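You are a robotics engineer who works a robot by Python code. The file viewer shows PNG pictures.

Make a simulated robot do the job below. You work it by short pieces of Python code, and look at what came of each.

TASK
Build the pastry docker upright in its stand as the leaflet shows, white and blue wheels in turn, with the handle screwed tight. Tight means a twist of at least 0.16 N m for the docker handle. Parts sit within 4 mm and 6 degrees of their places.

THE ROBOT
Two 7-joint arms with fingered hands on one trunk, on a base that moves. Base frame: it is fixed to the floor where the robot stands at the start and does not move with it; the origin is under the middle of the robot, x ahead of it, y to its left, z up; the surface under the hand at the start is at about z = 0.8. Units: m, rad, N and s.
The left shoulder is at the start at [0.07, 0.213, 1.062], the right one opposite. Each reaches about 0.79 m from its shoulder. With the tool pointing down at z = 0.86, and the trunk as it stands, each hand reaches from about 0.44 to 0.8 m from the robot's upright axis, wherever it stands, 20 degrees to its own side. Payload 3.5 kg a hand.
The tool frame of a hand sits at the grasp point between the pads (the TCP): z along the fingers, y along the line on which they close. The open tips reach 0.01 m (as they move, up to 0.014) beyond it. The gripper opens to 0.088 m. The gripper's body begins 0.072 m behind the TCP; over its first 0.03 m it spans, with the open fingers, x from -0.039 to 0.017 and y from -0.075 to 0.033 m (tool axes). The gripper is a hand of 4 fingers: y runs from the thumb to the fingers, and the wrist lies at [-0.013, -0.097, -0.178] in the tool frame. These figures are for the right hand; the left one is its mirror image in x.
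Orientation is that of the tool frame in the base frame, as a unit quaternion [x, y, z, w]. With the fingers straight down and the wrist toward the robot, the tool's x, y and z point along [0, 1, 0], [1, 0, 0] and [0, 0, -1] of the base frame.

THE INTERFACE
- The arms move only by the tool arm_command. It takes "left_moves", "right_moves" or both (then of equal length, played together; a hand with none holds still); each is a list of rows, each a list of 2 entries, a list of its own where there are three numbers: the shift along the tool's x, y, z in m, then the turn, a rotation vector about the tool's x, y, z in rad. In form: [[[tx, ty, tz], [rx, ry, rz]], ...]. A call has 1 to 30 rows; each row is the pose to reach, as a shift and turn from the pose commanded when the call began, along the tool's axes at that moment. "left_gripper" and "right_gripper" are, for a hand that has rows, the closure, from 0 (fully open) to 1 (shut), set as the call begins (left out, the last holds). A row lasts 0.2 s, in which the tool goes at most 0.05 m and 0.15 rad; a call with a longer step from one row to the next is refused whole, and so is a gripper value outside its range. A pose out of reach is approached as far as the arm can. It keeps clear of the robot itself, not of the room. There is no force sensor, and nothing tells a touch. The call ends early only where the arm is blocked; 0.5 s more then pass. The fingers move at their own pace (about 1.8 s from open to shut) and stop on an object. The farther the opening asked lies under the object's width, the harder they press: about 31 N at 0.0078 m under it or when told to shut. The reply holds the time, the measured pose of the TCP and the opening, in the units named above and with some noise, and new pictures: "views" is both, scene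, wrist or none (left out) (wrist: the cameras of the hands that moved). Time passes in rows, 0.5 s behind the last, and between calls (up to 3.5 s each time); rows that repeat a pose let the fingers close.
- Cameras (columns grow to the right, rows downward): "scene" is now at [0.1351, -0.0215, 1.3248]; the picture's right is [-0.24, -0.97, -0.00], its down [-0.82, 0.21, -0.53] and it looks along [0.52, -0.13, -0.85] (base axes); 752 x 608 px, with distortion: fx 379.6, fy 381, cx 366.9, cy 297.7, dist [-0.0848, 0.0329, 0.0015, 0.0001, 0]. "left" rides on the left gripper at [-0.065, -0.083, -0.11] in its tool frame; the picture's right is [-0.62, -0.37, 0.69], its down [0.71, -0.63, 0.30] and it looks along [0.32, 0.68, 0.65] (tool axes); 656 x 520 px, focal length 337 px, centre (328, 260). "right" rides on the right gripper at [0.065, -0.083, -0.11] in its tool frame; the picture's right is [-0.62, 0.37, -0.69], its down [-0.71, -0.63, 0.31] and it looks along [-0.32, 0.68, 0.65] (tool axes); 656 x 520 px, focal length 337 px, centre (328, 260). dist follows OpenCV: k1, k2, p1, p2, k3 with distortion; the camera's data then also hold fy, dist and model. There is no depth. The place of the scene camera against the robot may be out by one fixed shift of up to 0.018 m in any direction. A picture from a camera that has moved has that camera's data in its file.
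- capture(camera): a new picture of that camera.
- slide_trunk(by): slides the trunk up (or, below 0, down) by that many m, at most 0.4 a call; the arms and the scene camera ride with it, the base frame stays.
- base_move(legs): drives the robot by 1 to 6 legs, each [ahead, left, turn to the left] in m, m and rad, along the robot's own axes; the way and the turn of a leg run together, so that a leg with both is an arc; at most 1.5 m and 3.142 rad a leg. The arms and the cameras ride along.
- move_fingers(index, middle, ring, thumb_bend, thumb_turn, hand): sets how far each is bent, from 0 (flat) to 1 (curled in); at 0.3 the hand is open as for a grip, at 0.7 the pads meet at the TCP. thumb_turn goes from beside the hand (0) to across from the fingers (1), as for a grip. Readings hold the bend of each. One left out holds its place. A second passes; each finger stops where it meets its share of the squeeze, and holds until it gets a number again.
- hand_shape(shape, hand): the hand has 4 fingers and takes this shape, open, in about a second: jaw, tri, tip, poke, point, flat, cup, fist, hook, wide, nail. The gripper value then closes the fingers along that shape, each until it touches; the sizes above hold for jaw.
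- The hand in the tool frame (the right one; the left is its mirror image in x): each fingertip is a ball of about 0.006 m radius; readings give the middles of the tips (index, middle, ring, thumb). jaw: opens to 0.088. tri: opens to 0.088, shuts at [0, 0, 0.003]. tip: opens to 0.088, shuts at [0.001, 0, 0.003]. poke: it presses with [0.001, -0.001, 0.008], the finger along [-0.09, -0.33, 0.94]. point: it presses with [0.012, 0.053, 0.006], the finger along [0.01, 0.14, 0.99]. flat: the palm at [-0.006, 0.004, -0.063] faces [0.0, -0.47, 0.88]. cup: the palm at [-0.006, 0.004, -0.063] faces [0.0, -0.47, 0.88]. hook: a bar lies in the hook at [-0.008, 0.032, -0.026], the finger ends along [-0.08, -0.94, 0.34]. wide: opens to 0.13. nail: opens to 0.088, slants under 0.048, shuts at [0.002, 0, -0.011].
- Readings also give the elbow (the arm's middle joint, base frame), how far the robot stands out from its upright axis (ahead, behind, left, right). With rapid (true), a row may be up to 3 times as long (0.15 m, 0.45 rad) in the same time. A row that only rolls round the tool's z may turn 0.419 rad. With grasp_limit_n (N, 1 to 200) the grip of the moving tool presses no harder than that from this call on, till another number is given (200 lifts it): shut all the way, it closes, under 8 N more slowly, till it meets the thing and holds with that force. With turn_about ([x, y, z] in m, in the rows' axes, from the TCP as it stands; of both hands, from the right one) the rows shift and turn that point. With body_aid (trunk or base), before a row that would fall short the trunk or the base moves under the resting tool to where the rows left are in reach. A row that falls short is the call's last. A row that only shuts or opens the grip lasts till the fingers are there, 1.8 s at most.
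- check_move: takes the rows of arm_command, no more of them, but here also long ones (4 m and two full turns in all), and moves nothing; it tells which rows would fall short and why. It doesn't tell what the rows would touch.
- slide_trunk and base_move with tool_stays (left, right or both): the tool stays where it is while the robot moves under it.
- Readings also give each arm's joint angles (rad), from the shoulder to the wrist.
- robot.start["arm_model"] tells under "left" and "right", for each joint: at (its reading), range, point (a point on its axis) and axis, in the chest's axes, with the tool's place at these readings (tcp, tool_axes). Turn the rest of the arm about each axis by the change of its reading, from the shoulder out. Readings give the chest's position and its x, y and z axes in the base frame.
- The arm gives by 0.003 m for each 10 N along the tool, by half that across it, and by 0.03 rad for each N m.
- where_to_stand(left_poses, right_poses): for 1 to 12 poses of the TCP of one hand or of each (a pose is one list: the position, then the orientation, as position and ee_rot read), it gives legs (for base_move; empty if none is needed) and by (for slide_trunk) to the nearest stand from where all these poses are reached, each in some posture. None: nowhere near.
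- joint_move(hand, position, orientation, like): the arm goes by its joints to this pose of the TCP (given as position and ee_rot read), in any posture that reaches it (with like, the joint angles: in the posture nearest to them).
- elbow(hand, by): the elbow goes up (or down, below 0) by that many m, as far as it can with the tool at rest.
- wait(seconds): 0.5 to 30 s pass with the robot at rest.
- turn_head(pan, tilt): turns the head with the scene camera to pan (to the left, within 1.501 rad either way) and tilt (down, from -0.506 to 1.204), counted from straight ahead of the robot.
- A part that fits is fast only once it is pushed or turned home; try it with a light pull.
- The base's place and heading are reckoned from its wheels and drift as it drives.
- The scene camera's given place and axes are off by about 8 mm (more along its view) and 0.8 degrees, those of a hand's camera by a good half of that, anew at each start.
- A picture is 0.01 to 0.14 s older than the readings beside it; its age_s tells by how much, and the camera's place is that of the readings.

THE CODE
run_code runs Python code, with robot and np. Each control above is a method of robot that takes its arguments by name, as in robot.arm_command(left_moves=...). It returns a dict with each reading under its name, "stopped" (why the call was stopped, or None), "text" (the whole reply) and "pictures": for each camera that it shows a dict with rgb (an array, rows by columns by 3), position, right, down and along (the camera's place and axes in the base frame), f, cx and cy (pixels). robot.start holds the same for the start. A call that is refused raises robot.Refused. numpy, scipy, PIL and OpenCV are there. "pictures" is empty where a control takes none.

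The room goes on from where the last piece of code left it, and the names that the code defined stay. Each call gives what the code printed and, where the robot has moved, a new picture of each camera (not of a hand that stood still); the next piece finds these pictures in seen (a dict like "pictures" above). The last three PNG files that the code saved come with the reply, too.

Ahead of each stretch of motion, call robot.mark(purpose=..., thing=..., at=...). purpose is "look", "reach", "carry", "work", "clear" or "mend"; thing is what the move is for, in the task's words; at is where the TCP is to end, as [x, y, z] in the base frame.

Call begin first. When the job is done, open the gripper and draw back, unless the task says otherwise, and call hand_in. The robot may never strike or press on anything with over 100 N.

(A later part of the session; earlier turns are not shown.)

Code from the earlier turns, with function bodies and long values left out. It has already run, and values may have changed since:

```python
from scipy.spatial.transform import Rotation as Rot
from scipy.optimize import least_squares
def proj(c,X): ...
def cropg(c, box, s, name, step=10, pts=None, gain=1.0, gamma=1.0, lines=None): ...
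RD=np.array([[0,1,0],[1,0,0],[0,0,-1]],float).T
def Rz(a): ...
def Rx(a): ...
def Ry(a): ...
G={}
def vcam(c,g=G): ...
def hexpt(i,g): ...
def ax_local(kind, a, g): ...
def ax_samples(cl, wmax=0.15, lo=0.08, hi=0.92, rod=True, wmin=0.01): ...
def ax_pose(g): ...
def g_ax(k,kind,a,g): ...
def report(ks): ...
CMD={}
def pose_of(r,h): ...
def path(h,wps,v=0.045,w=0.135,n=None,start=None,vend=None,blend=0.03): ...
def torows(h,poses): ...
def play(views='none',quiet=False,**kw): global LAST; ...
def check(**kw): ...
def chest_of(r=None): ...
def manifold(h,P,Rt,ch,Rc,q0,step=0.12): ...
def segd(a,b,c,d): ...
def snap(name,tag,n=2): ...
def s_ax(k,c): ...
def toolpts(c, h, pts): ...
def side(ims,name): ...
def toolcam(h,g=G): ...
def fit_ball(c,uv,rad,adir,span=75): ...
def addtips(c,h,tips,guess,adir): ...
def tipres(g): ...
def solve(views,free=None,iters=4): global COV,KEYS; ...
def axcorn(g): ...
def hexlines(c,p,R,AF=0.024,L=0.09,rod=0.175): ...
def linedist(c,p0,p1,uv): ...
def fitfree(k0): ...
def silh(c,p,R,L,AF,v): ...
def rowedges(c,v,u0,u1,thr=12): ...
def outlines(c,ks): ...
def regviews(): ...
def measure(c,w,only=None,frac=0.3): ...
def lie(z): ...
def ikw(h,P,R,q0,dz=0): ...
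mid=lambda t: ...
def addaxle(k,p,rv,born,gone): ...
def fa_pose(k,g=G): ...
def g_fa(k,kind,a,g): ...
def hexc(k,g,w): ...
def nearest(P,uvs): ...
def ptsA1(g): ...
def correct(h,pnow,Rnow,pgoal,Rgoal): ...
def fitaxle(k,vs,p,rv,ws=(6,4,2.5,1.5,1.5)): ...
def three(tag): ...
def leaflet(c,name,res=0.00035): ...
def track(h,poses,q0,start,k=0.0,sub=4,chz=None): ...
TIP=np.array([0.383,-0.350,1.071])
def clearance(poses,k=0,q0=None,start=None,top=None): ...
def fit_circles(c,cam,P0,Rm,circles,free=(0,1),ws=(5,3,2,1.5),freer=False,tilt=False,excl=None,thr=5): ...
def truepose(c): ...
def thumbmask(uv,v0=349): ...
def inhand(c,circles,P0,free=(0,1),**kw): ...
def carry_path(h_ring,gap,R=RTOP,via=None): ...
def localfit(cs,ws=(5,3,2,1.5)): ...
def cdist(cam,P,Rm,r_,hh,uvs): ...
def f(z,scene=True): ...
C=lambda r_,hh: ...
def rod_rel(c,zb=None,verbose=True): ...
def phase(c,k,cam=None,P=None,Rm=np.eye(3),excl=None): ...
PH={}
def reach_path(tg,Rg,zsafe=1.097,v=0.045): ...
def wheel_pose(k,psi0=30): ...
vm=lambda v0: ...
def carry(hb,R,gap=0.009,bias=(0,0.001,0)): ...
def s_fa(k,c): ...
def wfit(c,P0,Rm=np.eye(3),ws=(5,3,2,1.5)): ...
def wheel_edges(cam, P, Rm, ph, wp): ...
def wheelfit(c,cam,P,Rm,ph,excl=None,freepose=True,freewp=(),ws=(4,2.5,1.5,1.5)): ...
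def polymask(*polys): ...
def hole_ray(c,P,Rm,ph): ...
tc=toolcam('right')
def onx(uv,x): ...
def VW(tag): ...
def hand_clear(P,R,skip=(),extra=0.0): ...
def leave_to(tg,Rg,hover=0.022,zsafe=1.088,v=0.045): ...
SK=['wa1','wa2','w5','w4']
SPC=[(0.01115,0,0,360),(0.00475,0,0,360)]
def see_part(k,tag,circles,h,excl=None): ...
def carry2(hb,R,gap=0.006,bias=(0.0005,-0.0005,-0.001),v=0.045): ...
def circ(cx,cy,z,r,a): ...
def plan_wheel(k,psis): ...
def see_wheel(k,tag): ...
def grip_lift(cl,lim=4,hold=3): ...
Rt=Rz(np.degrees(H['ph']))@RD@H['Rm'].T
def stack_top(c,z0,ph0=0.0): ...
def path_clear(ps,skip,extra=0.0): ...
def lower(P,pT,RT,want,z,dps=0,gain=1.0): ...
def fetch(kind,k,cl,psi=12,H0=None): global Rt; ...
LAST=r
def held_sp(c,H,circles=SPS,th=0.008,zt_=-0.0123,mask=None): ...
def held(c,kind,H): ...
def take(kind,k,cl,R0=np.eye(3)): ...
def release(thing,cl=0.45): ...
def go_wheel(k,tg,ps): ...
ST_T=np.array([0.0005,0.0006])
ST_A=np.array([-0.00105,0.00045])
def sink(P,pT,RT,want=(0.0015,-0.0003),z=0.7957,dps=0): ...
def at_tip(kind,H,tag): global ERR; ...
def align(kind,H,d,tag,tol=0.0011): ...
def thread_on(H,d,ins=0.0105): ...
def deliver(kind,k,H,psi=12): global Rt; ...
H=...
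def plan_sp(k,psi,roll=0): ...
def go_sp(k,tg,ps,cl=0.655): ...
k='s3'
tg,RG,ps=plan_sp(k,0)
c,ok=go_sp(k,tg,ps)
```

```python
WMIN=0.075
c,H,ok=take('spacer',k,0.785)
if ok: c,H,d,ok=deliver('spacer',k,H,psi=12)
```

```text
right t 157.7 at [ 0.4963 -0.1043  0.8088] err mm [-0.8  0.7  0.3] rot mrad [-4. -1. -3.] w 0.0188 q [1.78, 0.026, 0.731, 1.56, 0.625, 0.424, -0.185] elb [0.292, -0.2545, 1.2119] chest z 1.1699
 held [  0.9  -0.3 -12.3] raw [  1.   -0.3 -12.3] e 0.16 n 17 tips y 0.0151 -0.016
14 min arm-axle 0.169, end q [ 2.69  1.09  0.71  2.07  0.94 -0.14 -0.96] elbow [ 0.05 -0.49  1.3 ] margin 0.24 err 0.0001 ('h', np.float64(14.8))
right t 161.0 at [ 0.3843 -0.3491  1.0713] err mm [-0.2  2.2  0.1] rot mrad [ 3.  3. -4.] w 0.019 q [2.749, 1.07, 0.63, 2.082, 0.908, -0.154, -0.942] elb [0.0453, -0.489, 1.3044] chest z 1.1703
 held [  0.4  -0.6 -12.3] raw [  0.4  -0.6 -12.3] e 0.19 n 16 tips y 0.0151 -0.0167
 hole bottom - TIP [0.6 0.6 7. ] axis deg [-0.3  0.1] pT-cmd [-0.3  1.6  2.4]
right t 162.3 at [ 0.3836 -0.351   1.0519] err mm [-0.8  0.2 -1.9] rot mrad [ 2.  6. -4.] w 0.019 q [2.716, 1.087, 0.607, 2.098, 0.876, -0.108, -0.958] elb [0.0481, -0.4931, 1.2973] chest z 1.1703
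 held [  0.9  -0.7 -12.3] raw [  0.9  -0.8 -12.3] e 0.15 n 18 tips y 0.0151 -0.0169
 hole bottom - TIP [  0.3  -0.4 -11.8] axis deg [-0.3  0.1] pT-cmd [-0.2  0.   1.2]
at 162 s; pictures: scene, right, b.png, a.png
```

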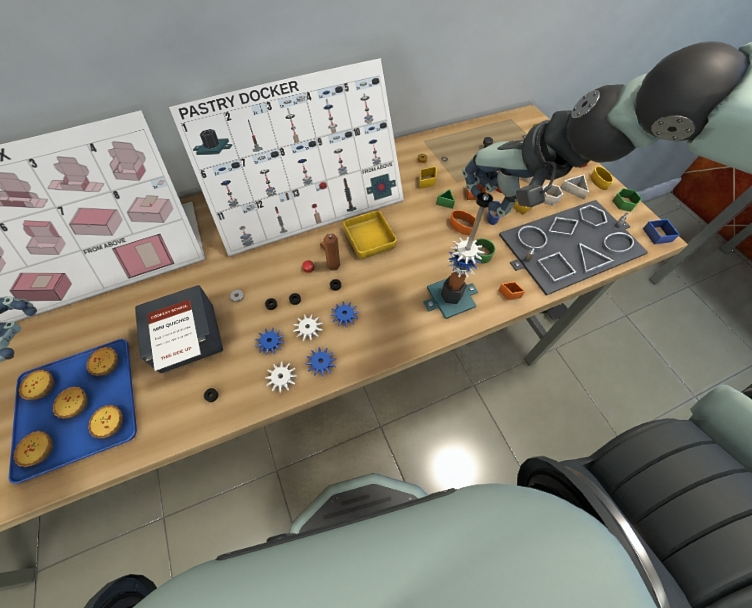

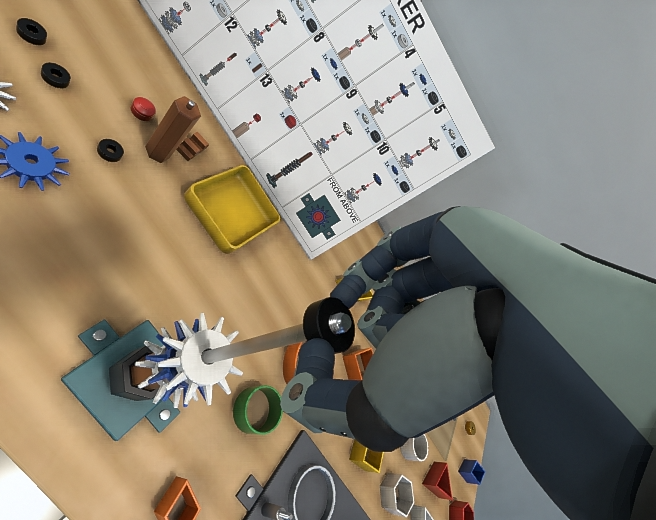

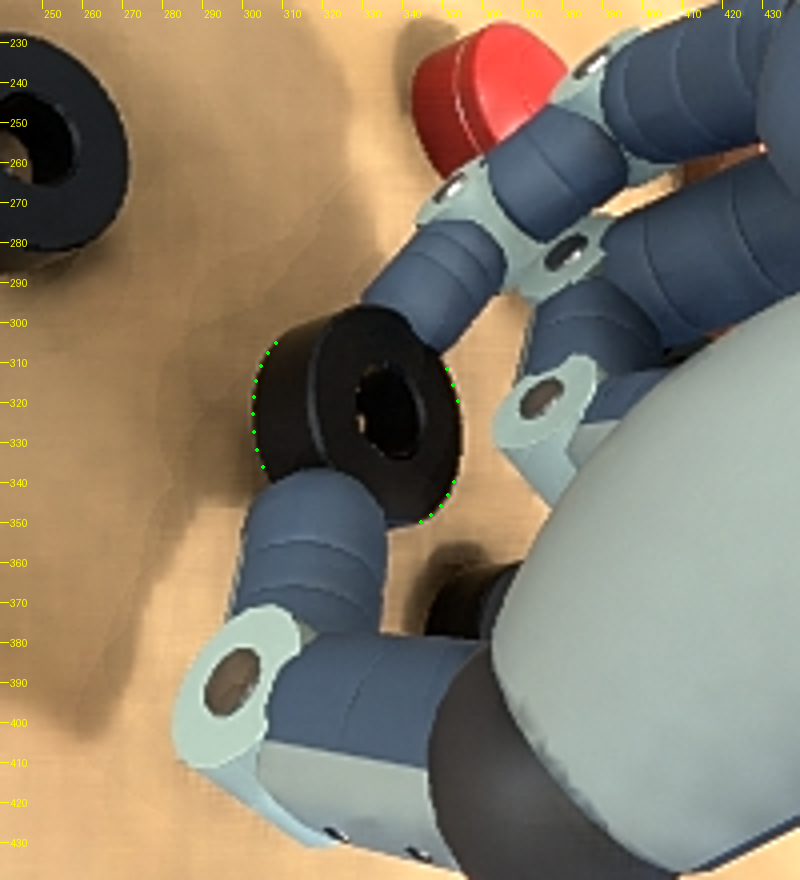

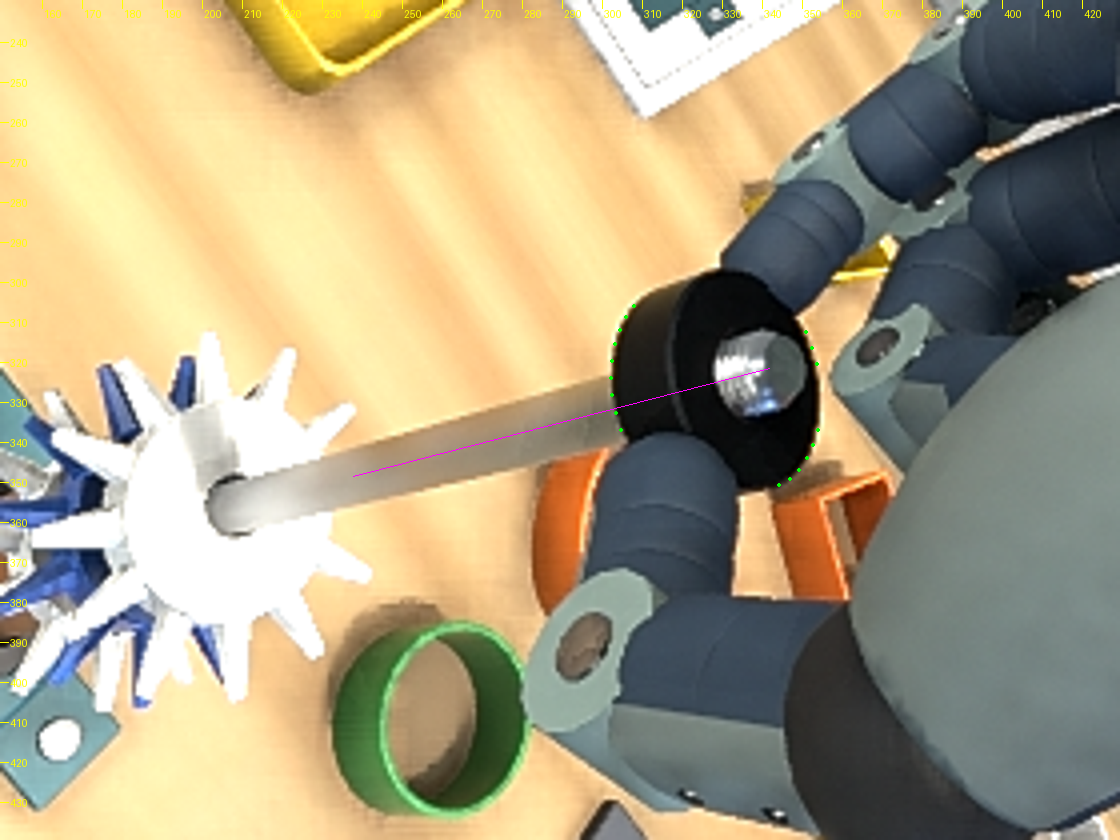

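```python
def go_wheel(k,tg,ps):
    robot.mark(purpose='reach',thing='white wheel' if k[0]=='w' else 'blue wheel',at=list(map(float,tg)))
    r=play(right=ps)
    c,P,pT,RT,dps=see_wheel(k,'R'+k)
    sink(P,pT,RT,want=(0.0004,0),z=0.7952,dps=dps)
    c,P,pT,RT,dps=see_wheel(k,'R'+k+'b'); t_=RT.T@(P-pT)
    return c,abs(t_[0]-0.0004)<0.002 and abs(t_[1])<0.0025 and pT[2]<0.7978 and abs(dps)<4
def plan_wheel(k,psis):
    for psi0 in psis:
        psi=PH[k]+15; psi+=30*round((psi0-psi)/30); tg=np.array([G[k+'x']-0.001,G[k+'y'],0.797]); R=Rz(psi)@RD
        ps=leave_to(tg,R,hover=0.024); print(k,round(psi,1),len(ps),clearance(ps,k=0.3)[0],path_clear(ps+[(tg,R)],SK+[k],0.008))
    return tg,R,ps
k='b4'; tg,RG,ps=plan_wheel(k,(0,))
c=release('spacer')
c,ok=go_wheel(k,tg,ps); print(ok)
WMIN=0.085
if ok: c,H,ok=take('wheel',k,0.635)
if ok: c,H,d,ok=deliver('wheel',k,H)
```

```text
b4 0.0 12 min arm-axle 0.151, end q [ 1.85  0.18  0.73  1.91  0.68  0.61 -0.11] elbow [ 0.28 -0.3   1.23] margin 0.23 err 0.0002 ('s4', np.float64(19.0))
right t 163.9 at [ 0.3837 -0.3509  1.0523] err mm [-0.7  0.3 -1.5] rot mrad [-0.  3. -4.] w 0.0488 q [2.716, 1.087, 0.609, 2.098, 0.876, -0.108, -0.958] elb [0.0481, -0.4931, 1.2973] chest z 1.1703
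right t 166.7 at [ 0.4259 -0.1398  0.8237] err mm [-1.2  0.1  2.7] rot mrad [ 0.  0. -1.] w 0.0489 q [1.887, 0.168, 0.705, 1.937, 0.663, 0.611, -0.084] elb [0.2788, -0.2998, 1.2387] chest z 1.1712
b4 at [ 0.4273 -0.1387  0.8113] map diff [-0.7  1.2] e 0.22 phase -14.8 yaw err 0.1 tool [ 1.6  0.3 12.8] pT-cmd [-0.  -0.4  3.1]
right t 167.6 at [ 0.4264 -0.1401  0.7973] err mm [-0.6 -0.8  2.1] rot mrad [ 0.  0. -3.] w 0.0489 q [1.806, 0.159, 0.686, 1.881, 0.623, 0.648, -0.127] elb [0.282, -0.298, 1.2184] chest z 1.1713
b4 at [ 0.427  -0.1382  0.8113] map diff [-0.3  0.5] e 0.39 phase -15.3 yaw err -0.3 tool [  1.3  -0.2 -13.9] pT-cmd [ 0.3 -0.2  2.1]
True
right t 169.6 at [ 0.4257 -0.14    0.8081] err mm [-1.3 -0.7 -0.1] rot mrad [-3. -0. -3.] w 0.0371 q [1.836, 0.166, 0.698, 1.908, 0.644, 0.635, -0.11] elb [0.2825, -0.2988, 1.2261] chest z 1.1713
 held [  0.9  -0.5 -12.1] raw [  0.7  -0.2 -11.7] tilt [0.1 0.7] ph 15.3 e 0.16 tips y 0.0244 -0.0256
13 min arm-axle 0.158, end q [ 2.67  1.11  0.73  2.08  0.95 -0.13 -1.03] elbow [ 0.05 -0.5   1.29] margin 0.26 err 0.0002 ('s4', np.float64(44.5))
right t 172.5 at [ 0.3862 -0.3505  1.0737] err mm [1.3 0.9 0.7] rot mrad [-0. -0.  0.] w 0.0369 q [2.752, 1.084, 0.63, 2.087, 0.894, -0.147, -1.018] elb [0.0395, -0.4894, 1.3036] chest z 1.1703
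 held [  0.8  -0.3 -11.8] raw [  0.    0.6 -10.7] tilt [1.8 4.3] ph 16.0 e 0.16 tips y 0.0244 -0.0256
 hole bottom - TIP [1.4 1.  5.3] axis deg [-1.5  2.1] pT-cmd [0.6 1.1 1.1]
right t 173.1 at [ 0.3836 -0.3518  1.072 ] err mm [-0.5  0.4  0.8] rot mrad [ 1. -1.  0.] w 0.0369 q [2.756, 1.093, 0.625, 2.094, 0.895, -0.141, -1.021] elb [0.0396, -0.4916, 1.3003] chest z 1.1703
 held [  0.8  -0.3 -11.8] raw [  0.1   0.5 -10.8] tilt [1.8 4.4] ph 16.0 e 0.16 tips y 0.0244 -0.0256
 hole bottom - TIP [-0.3  0.1  3.9] axis deg [-1.6  2.2] pT-cmd [-0.3  0.9  1.4]
CHECK ALIGN
at 173 s; pictures: scene, right, c.png, b.png, a.png
```

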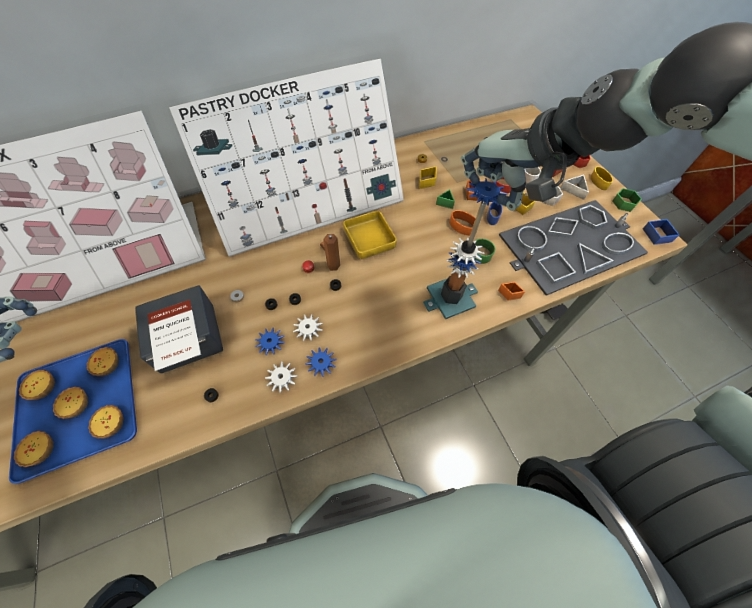

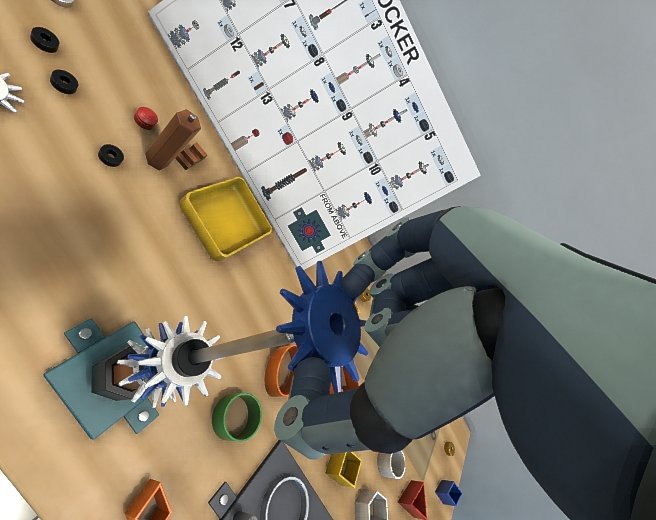

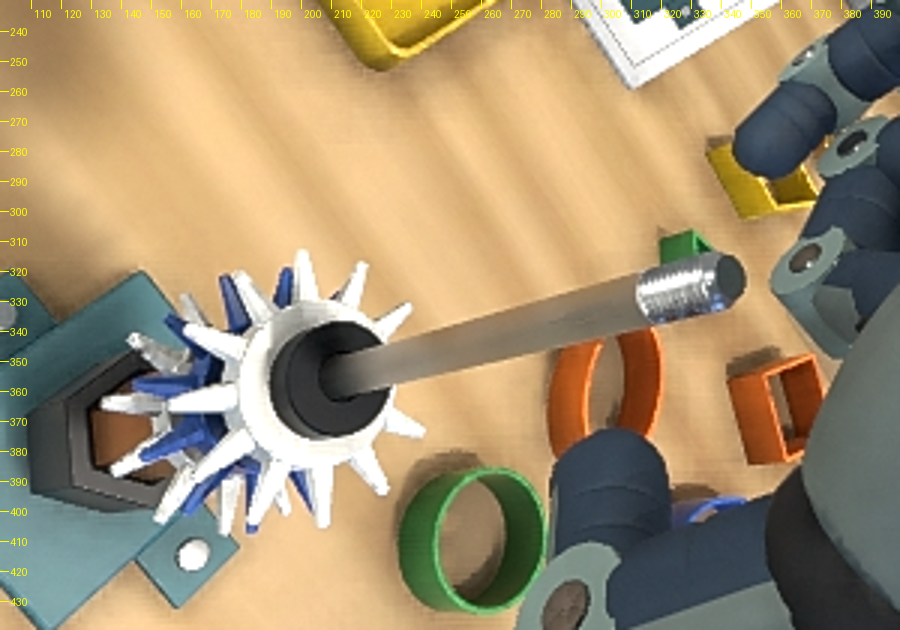

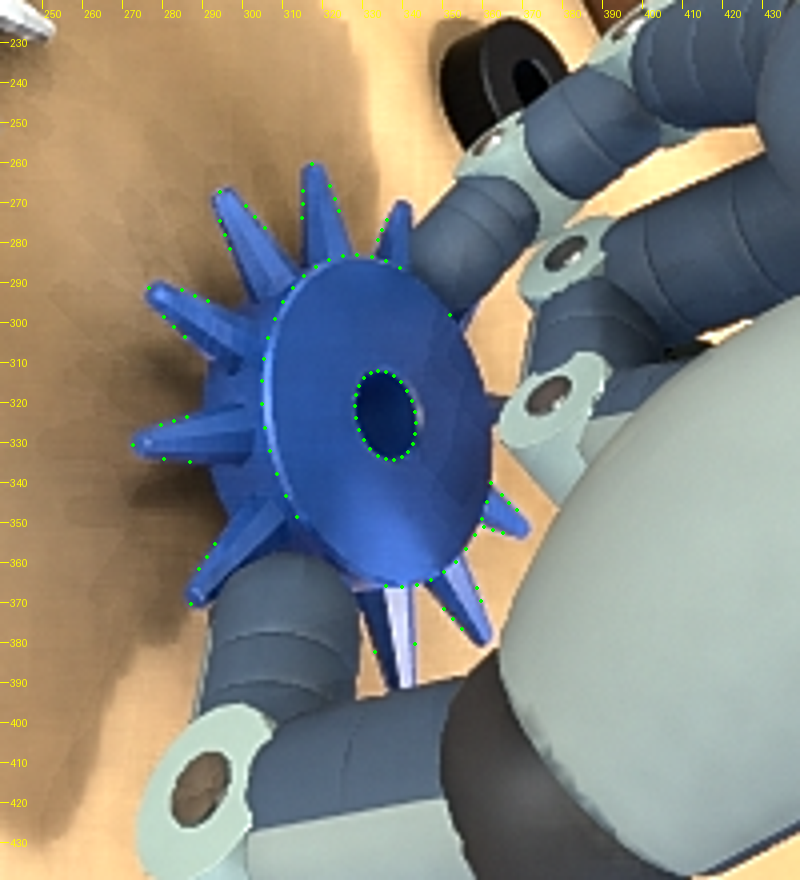

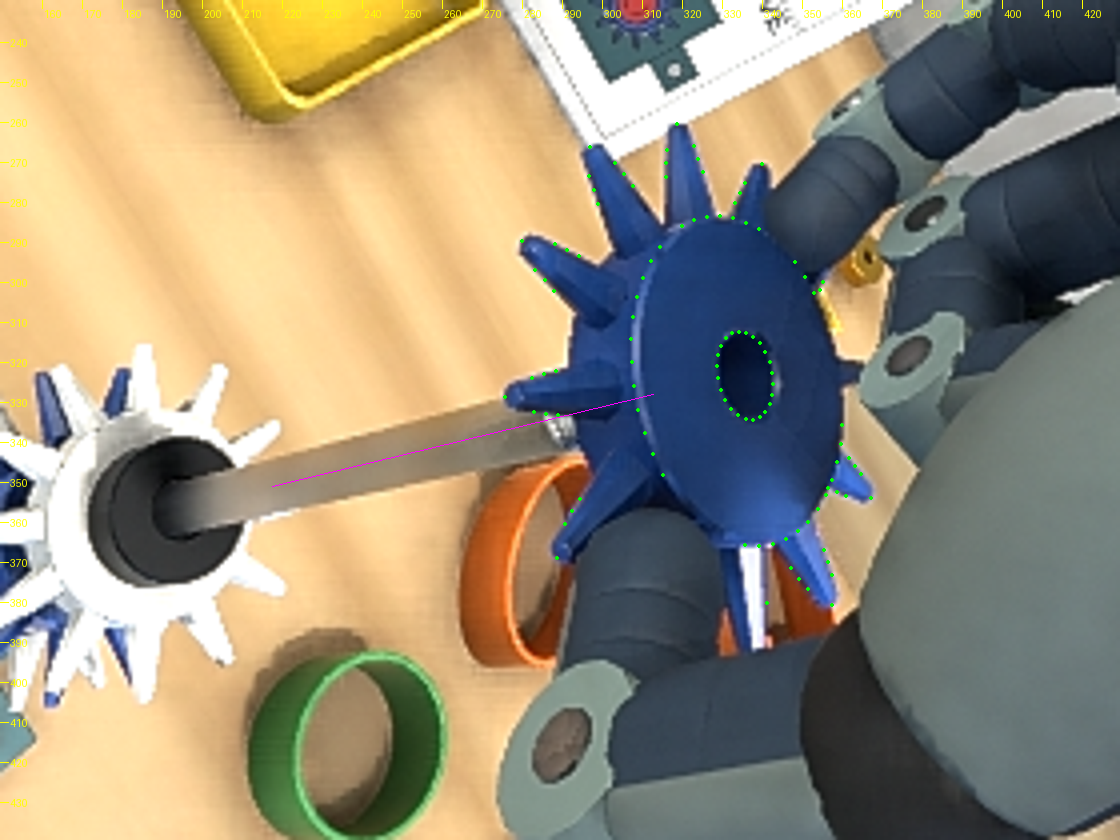

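```python
def levelled(H):
    p,R=CMD['right']; ax=R@H['Rm'][:,2]; w_=np.cross(ax,[0,0,-1.]); Rn=Rot.from_rotvec(w_).as_matrix()@R
    return p+R@H['hb']-Rn@H['hb'],Rn
def thread_on(H,d,ins=0.0105):
    ax=np.degrees(np.linalg.norm((CMD['right'][1]@H['Rm'][:,2])[:2]))
    p,R=levelled(H) if ax>1.2 else CMD['right']
    dd=d[:2]-0.6*(ERR-ST_A); p=p-[dd[0],dd[1],0]
    zs=([max(d[2]-0.0025,0.0005)] if (d[2]>0.004 or ax>1.2) else [])+[d[2]+0.001,d[2]+0.004,d[2]+0.0075,d[2]+ins]
    return play(right=[(p-[0,0,z],R) for z in zs])
def align(kind,H,d,tag,tol=0.0011):
    for i in range(3):
        ax=np.degrees(np.linalg.norm((CMD['right'][1]@H['Rm'][:,2])[:2]))
        if np.linalg.norm(d[:2])<tol and ax<3: return H,d,True
        p,R=levelled(H); dd=d[:2]-0.4*(ERR-ST_A); p=p-[dd[0],dd[1],max(0,d[2]-0.0035)]
        play(right=[(p,R)])
        c,H,d=at_tip(kind,H,tag+str(i))
    return H,d,np.linalg.norm(d[:2])<tol
def deliver(kind,k,H,psi=12):
    global Rt
    if k not in SK: SK.append(k)
    Rh=H['Rm']
    if kind=='wheel':
        rv=Rot.from_matrix(Rh).as_rotvec(degrees=True); Rh=Rx(rv[0]+0.5)@Ry(0.3*rv[1]+3.4)
    Rt=Rz(np.degrees(H['ph']) if kind=='wheel' else psi)@RD@Rh.T
    ps=carry2(H['P']+Rh[:,2]*np.linalg.norm(H['hb']-H['P']),Rt,gap=0.006,bias=(-ST_A[0]*0.6,-0.0007,-0.0015)); print(len(ps),clearance(ps,k=0.3)[0],path_clear(ps,SK))
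    r=play(right=ps)
    c,H,d=at_tip(kind,H,'T'+k)
    H,d,ok=align(kind,H,d,'T'+k+'_',tol=0.0011)
    if not ok or H['e']>(0.4 if kind=='wheel' else 0.7): print('CHECK ALIGN'); return c,H,d,False
    r=thread_on(H,d)
    c,H,d=at_tip(kind,H,'T'+k+'on')
    return c,H,d,True
r=thread_on(H,d)
c,H,d=at_tip('wheel',H,'Tb4on')
```

```text
right t 174.7 at [ 0.3849 -0.3504  1.0567] err mm [ 0.1  1.7 -0.2] rot mrad [-2.  4. -1.] w 0.0321 q [2.721, 1.105, 0.637, 2.14, 0.895, -0.052, -1.026] elb [0.0456, -0.4972, 1.2932] chest z 1.1697
 held [  0.6  -0.1 -11. ] raw [-1.1  1.9 -8.7] tilt [0.7 8. ] ph 10.7 e 0.75 tips y 0.0202 -0.0218
 hole bottom - TIP [  0.    2.6 -10.7] axis deg [-0.   3.6] pT-cmd [-1.   2.8  2. ]
at 175 s; pictures: scene, right, a.png
```

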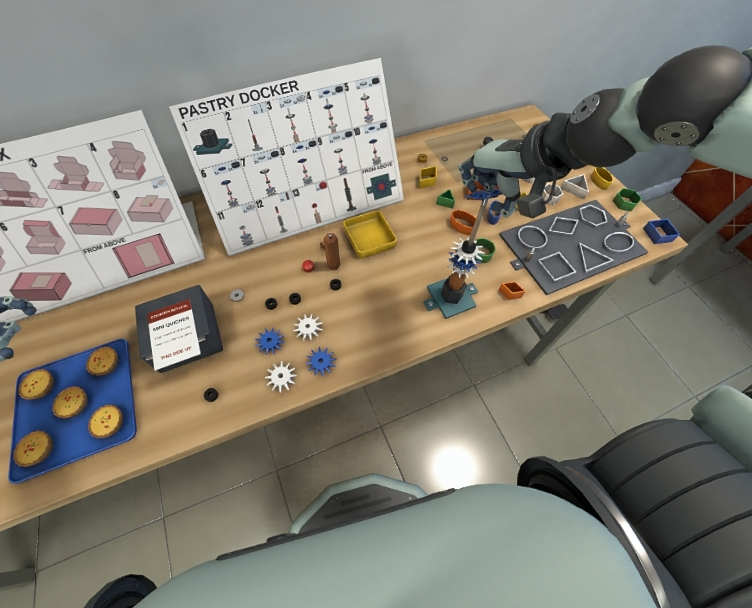

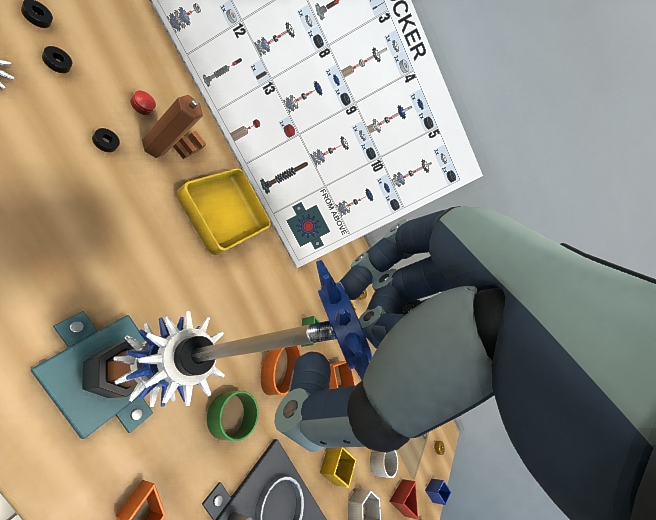

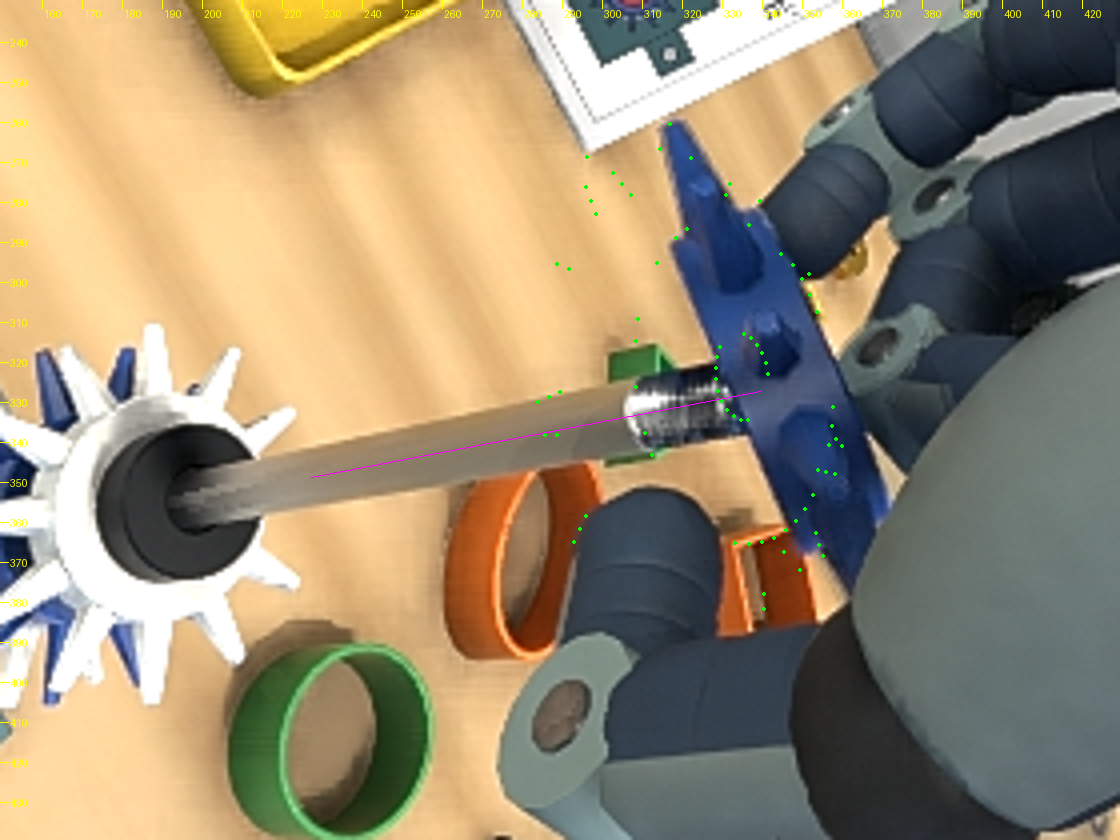

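```python
print(LAST['right_fingertips'],LAST['right_bend'])
c=snap('right','M1',3); cs_=snap('scene','M1s',3); cl_=snap('left','M1l',3)
cropg(c,(280,240,410,400),7,'/tmp/a.png',gain=2.0,gamma=0.8)
cropg(cs_,(450,150,530,230),12,'/tmp/b.png',gain=1.6,gamma=0.8)
u=proj(vcam(cl_),np.array([TIP]))[0]; print(u)
cropg(cl_,(int(u[0])-40,int(u[1])-40,int(u[0])+40,int(u[1])+40),12,'/tmp/c.png',gain=1.5,gamma=0.8)
```

```text
[[0.001, 0.0202, -0.0112], [-0.0073, -0.0032, -0.0447], [-0.0219, -0.005, -0.0509], [0.0012, -0.0218, -0.0121]] [0.68, 0.97, 0.99, 0.45, 1.0]
541.382370145767
Traceback (most recent call last):
  File "code126", line 6, in <module>
    cropg(cl_,(int(u[0])-40,int(u[1])-40,int(u[0])+40,int(u[1])+40),12,'/tmp/c.png',gain=1.5,gamma=0.8)
                   ~^^^
IndexError: invalid index to scalar variable.
at 175 s; pictures: a.png, b.png
```

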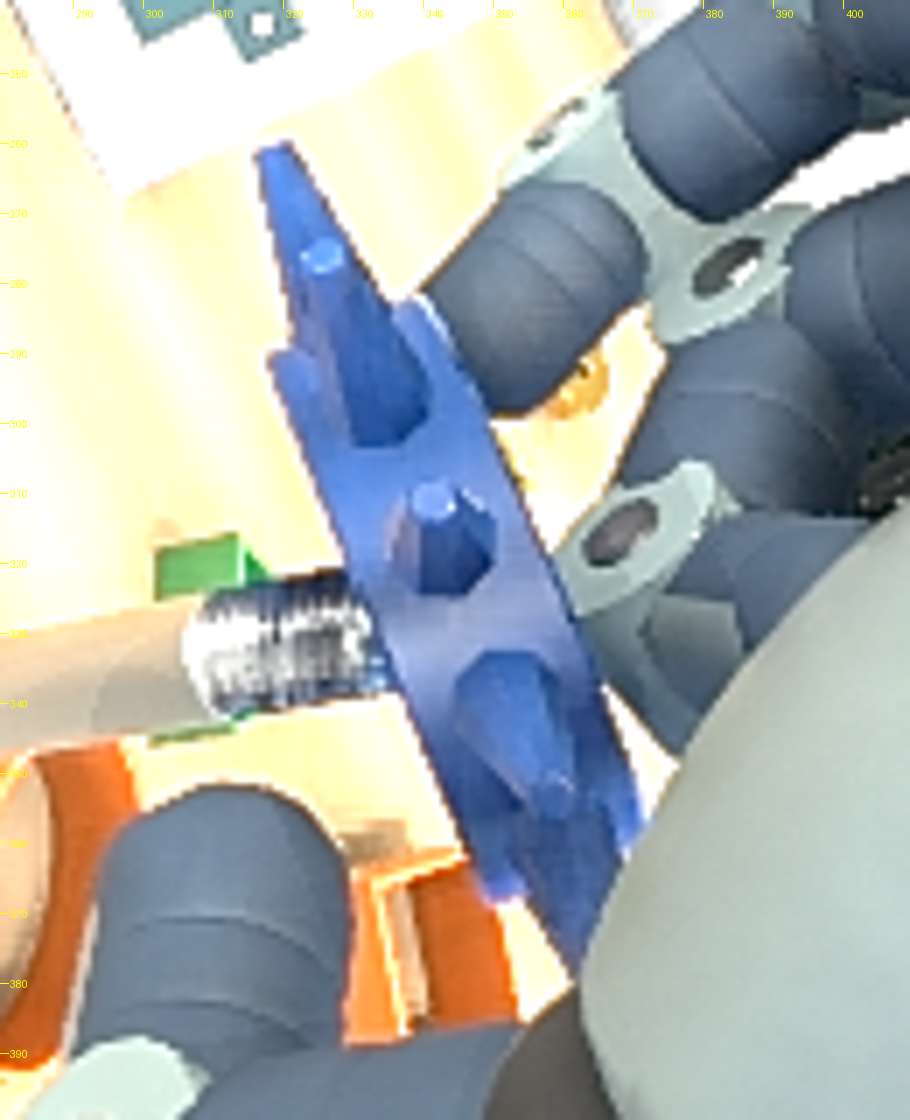

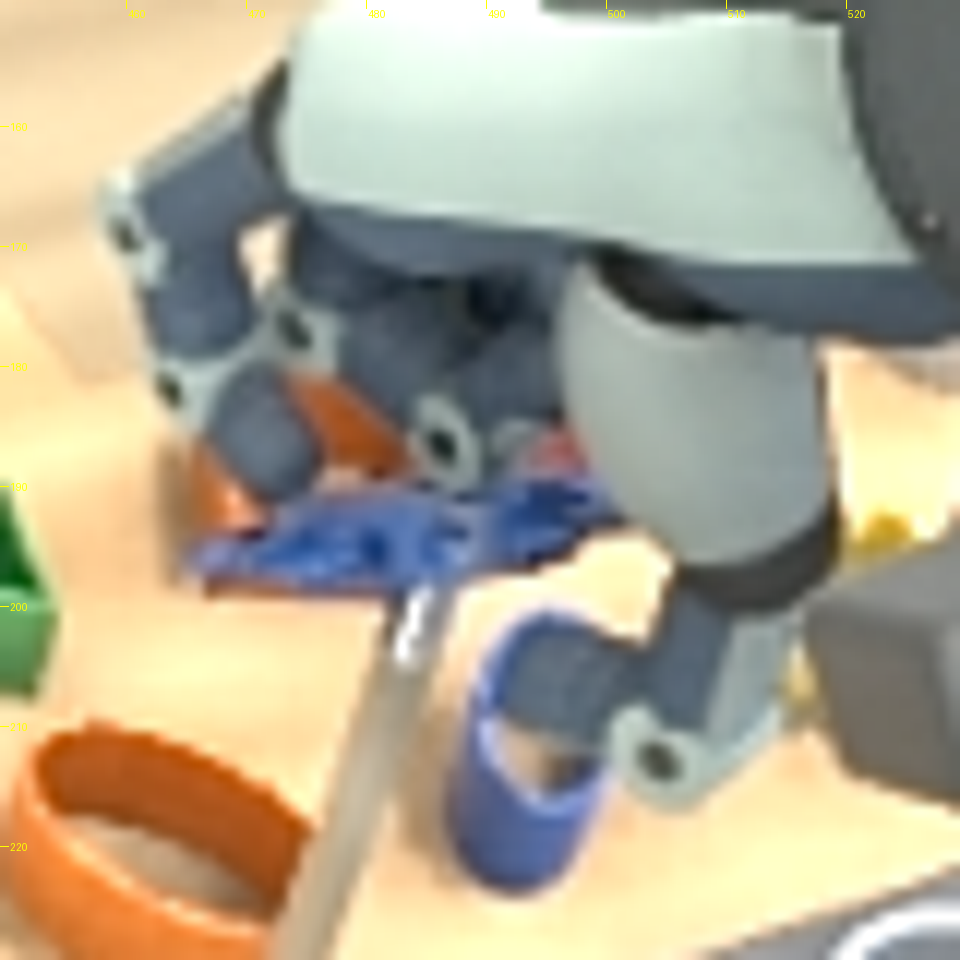

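```python
u=proj(vcam(cl_),TIP); print(u)
cropg(cl_,(int(u[0])-35,int(u[1])-35,int(u[0])+35,int(u[1])+35),13,'/tmp/c.png',gain=1.4,gamma=0.8)
c['skip']=tuple(SK); localfit([c]); pT,RT=truepose(c); print(pT,pT-CMD['right'][0]); print('tip in tool',RT.T@(TIP-pT),'up in tool',RT.T@[0,0,1.],rod_rel(c)[:2])
obs_t=np.array([(318,260.5),(325.3,276),(341.5,310.5),(358.5,353)]); obs_r=np.array([(333,295),(342.7,316.5),(352.5,341)])
corn=np.array([(317.5,290.5),(339,282),(351,368.5),(371,360)])
def mdl(z):
    C=z[:3]; Rm=Rot.from_rotvec(z[3:6]).as_matrix(); a=np.radians([30,0,-30,-60])
    d=np.c_[np.cos(a),np.sin(a),0*a]@Rm.T
    return C,Rm,proj(tc,C+d*0.028),proj(tc,C+d[1:]*0.017)
def res(z):
    C,Rm,t_,r_=mdl(z); v=C-tc['position']; v/=np.linalg.norm(v); s_=np.cross(Rm[:,2],v); s_/=np.linalg.norm(s_)
    if s_[1]<0: s_=-s_
    cc=proj(tc,np.array([C+s_*0.0169+Rm[:,2]*0.005,C+s_*0.0169-Rm[:,2]*0.005,C-s_*0.0169+Rm[:,2]*0.005,C-s_*0.0169-Rm[:,2]*0.005]))
    return np.r_[(t_-obs_t).ravel(),0.5*(r_-obs_r).ravel(),0.5*(cc-corn).ravel()]
s=least_squares(res,np.r_[0,0,-0.015,Rot.from_matrix(Rx(30)@Ry(25)@Rz(-15)).as_rotvec()],x_scale=[.001]*3+[.03]*3)
C,Rm,_,_=mdl(s.x); print('centre',C,'axis',Rm[:,2],'tilt',np.degrees(np.arccos(Rm[2,2])),np.round(s.fun,1))
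Cw=pT+RT@C; Aw=RT@Rm; print('world centre-TIP',1000*(Cw-TIP),'axis',Aw[:,2],np.degrees(np.arccos(-Aw[2,2])))
print('tip in wheel frame (z down, bottom face at +5)',1000*Aw.T@(TIP-Cw))
ft=np.array(LAST['right_fingertips']); print('index',1000*Rm.T@(ft[0]-C),'thumb',1000*Rm.T@(ft[3]-C),'mid DIP',1000*Rm.T@([-0.007,-0.003,-0.031]-C),'mid PIP',1000*Rm.T@([-0.006,0.018,-0.029]-C),'ring DIP',1000*Rm.T@([-0.021,-0.005,-0.037]-C))
def wl(cam,C,Rm):
    a=np.linspace(0,2*np.pi,37); L=[proj(cam,C+np.c_[r*np.cos(a),r*np.sin(a),h+0*a]@Rm.T) for r,h in ((0.0169,0.005),(0.0169,-0.005),(0.0046,0.005))]
    return L+[proj(cam,C+np.array([[0.017*np.cos(b),0.017*np.sin(b),0],[0.028*np.cos(b),0.028*np.sin(b),0]])@Rm.T) for b in np.arange(12)*np.pi/6]
cropg(c,(280,240,410,400),7,'/tmp/a.png',gain=1.6,gamma=0.8,lines=wl(tc,C,Rm))
cropg(cs_,(450,150,530,230),12,'/tmp/b.png',gain=1.6,gamma=0.8,lines=wl(vcam(cs_),Cw,Aw)+[proj(vcam(cs_),np.array([TIP,TIP-[0,0,0.05]]))])
```

```text
[541.3824 328.0124]
[ 0.384  -0.3493  1.0588] [-0.0008  0.0028  0.0019]
tip in tool [-0.0014 -0.0008 -0.0121] up in tool [-0.0784  0.0283 -0.9965] (np.float64(-0.015037961084662932), np.float64(0.23838202254949387))
centre [-0.0006 -0.0005 -0.0153] axis [ 0.3146 -0.6171  0.7212] tilt 43.8442075001223 [ 0.   0.   0.4  0.1 -0.5  0.1  0.2 -0.2  0.3  0.8 -0.2  0.1 -0.2 -0.5 -0.5 -0.1 -0.  -0.6 -0.8  0.6  0.9 -0.3]
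world centre-TIP [0.0123 1.0914 3.1097] axis [-0.6425  0.0915 -0.7608] 40.464214461926055
tip in wheel frame (z down, bottom face at +5) [-2.135   1.0642  2.2739]
index [-2.2916 18.8277 -9.2892] thumb [  1.9306 -14.4177  16.044 ] mid DIP [  1.7428 -12.3469 -11.7691] mid PIP [ -0.1083   5.4597 -22.9717] ring DIP [ -7.7016 -21.8646 -19.2668]
at 175 s; pictures: c.png, a.png, b.png
```

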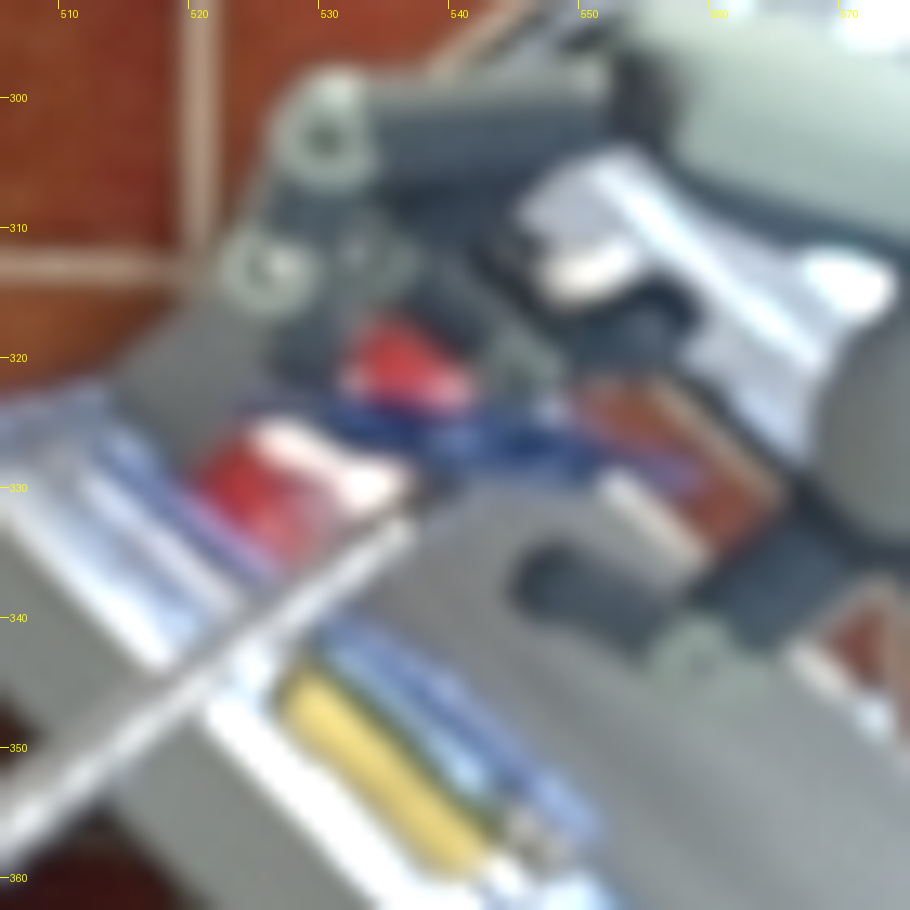

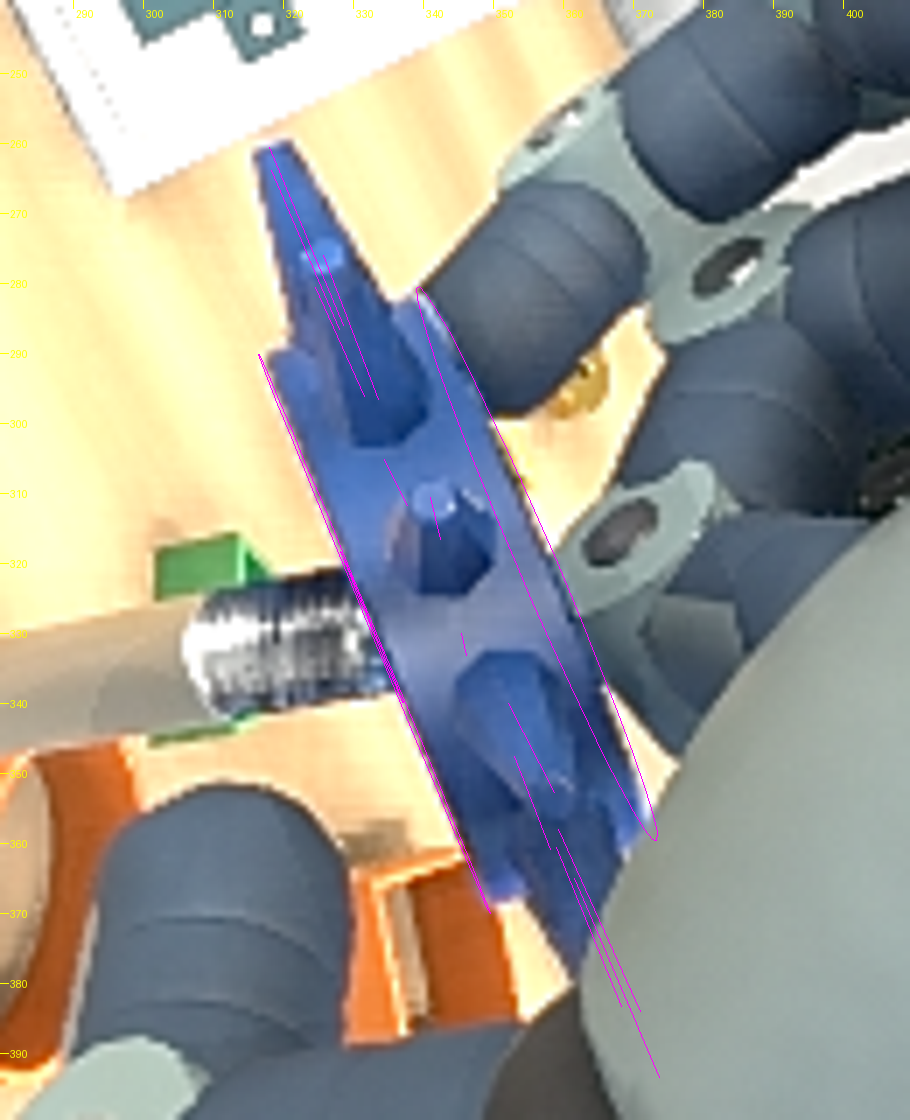

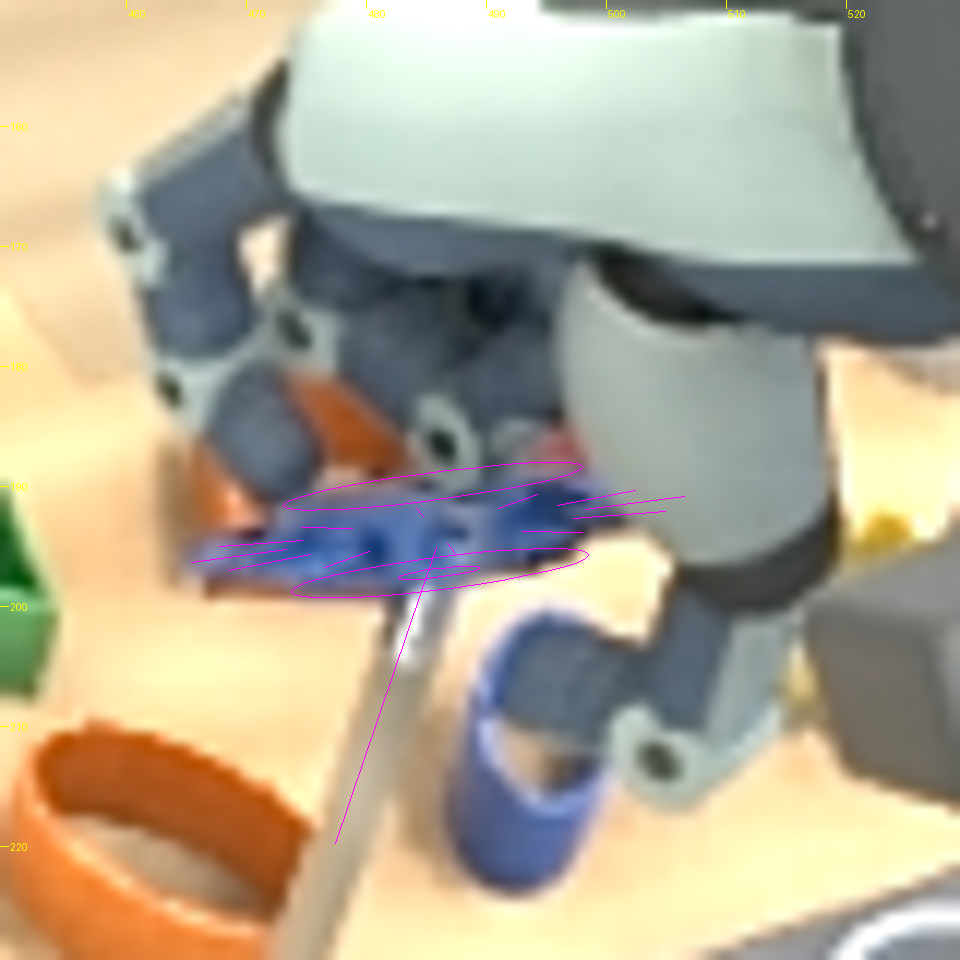

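```python
n_up=-Aw[:,2]; axis_=np.cross(n_up,[0,0,1.]); axis_/=np.linalg.norm(axis_); print(n_up,axis_)
p0,R0_=CMD['right']; off=pT-p0
PIV=TIP+[0.0008,0,-0.003]
M_t=RT.T@(PIV-pT); print('mouth in tool',M_t)
def mend_pose(deg,shift,off):
    R=Rot.from_rotvec(axis_*np.radians(deg)).as_matrix()@R0_
    return PIV+shift-R@M_t-off,R
ps=[mend_pose(a_,np.array([-0.002*a_/30,0,-0.004*a_/30]),off) for a_ in range(3,37,3)]
check(right=ps); print(clearance(ps,k=0.3)[0]); print(robot.start['arm_model']['right']['range'])
for n_ in (3,6,9): print(clearance(ps[:n_],k=0.3)[0])
```

```text
[ 0.6425 -0.0915  0.7608] [-0.141 -0.99   0.   ]
mouth in tool [-0.0013 -0.0002 -0.0091]
every row is in reach
right fingertips at the last pose, as now bent (base frame): [[0.397, -0.344, 1.075], [0.361, -0.354, 1.085], [0.356, -0.367, 1.093], [0.362, -0.357, 1.049]]
min arm-axle 0.190, end q [ 2.51  1.72  0.68  2.47  0.44  0.59 -1.73] elbow [-0.04 -0.52  1.14] margin 0.05 err 0.0002
[[-1.15192, 2.96706], [-0.40143, 2.56563], [-2.56563, 2.56563], [0.03491, 2.51327], [-1.46608, 1.46608], [-2.00713, 2.00713], [-3.00197, 3.00197]]
min arm-axle 0.190, end q [ 2.7   1.25  0.67  2.24  0.88  0.14 -1.09] elbow [ 0.03 -0.51  1.26] margin 0.26 err 0.0000
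min arm-axle 0.190, end q [ 2.66  1.4   0.71  2.34  0.84  0.33 -1.21] elbow [ 0.01 -0.52  1.22] margin 0.17 err 0.0001
min arm-axle 0.190, end q [ 2.59  1.56  0.73  2.42  0.71  0.49 -1.41] elbow [-0.01 -0.53  1.18] margin 0.09 err 0.0001
at 175 s; pictures: scene
```

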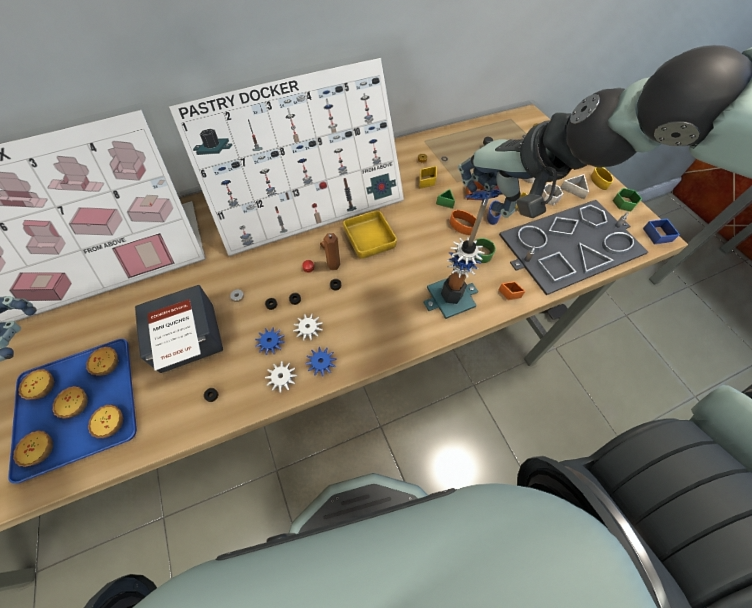

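```python
robot.mark(purpose='mend',thing='blue wheel',at=[0.387,-0.351,1.055])
ps=[mend_pose(a_,np.array([-0.001*a_/10,0,-0.001*a_/10]),off) for a_ in (1.5,4,6.5,8.7,10)]
r=play(right=ps); print(r['right_fingertips'])
c=snap('right','M2',2); c['skip']=tuple(SK); localfit([c]); pT,RT=truepose(c); print('pT-cmd',pT-CMD['right'][0],'mouth-PIV',1000*(pT+RT@M_t-PIV),rod_rel(c)[:2])
cropg(c,(280,240,410,400),7,'/tmp/a.png',gain=1.6,gamma=0.8,lines=wl(tc,C,Rm)[:2]+[proj(vcam(c),np.array([TIP,TIP-[0,0,0.05]]))])
```

```text
right t 176.4 at [ 0.3857 -0.3518  1.0568] err mm [0.3 0.5 0.7] rot mrad [4. 4. 2.] w 0.0321 q [2.691, 1.286, 0.723, 2.258, 0.913, 0.152, -1.105] elb [0.0229, -0.5118, 1.2506] chest z 1.1678
[[0.0002, 0.0219, -0.0115], [-0.007, -0.0027, -0.0403], [-0.0206, -0.0065, -0.0467], [0.001, -0.0234, -0.0112]]
pT-cmd [-0.0004  0.0017  0.003 ] mouth-PIV [-0.5753 -1.0474  0.0603] (np.float64(-0.012810081364436066), np.float64(0.19251706373516037))
at 176 s; pictures: scene, right, a.png
```

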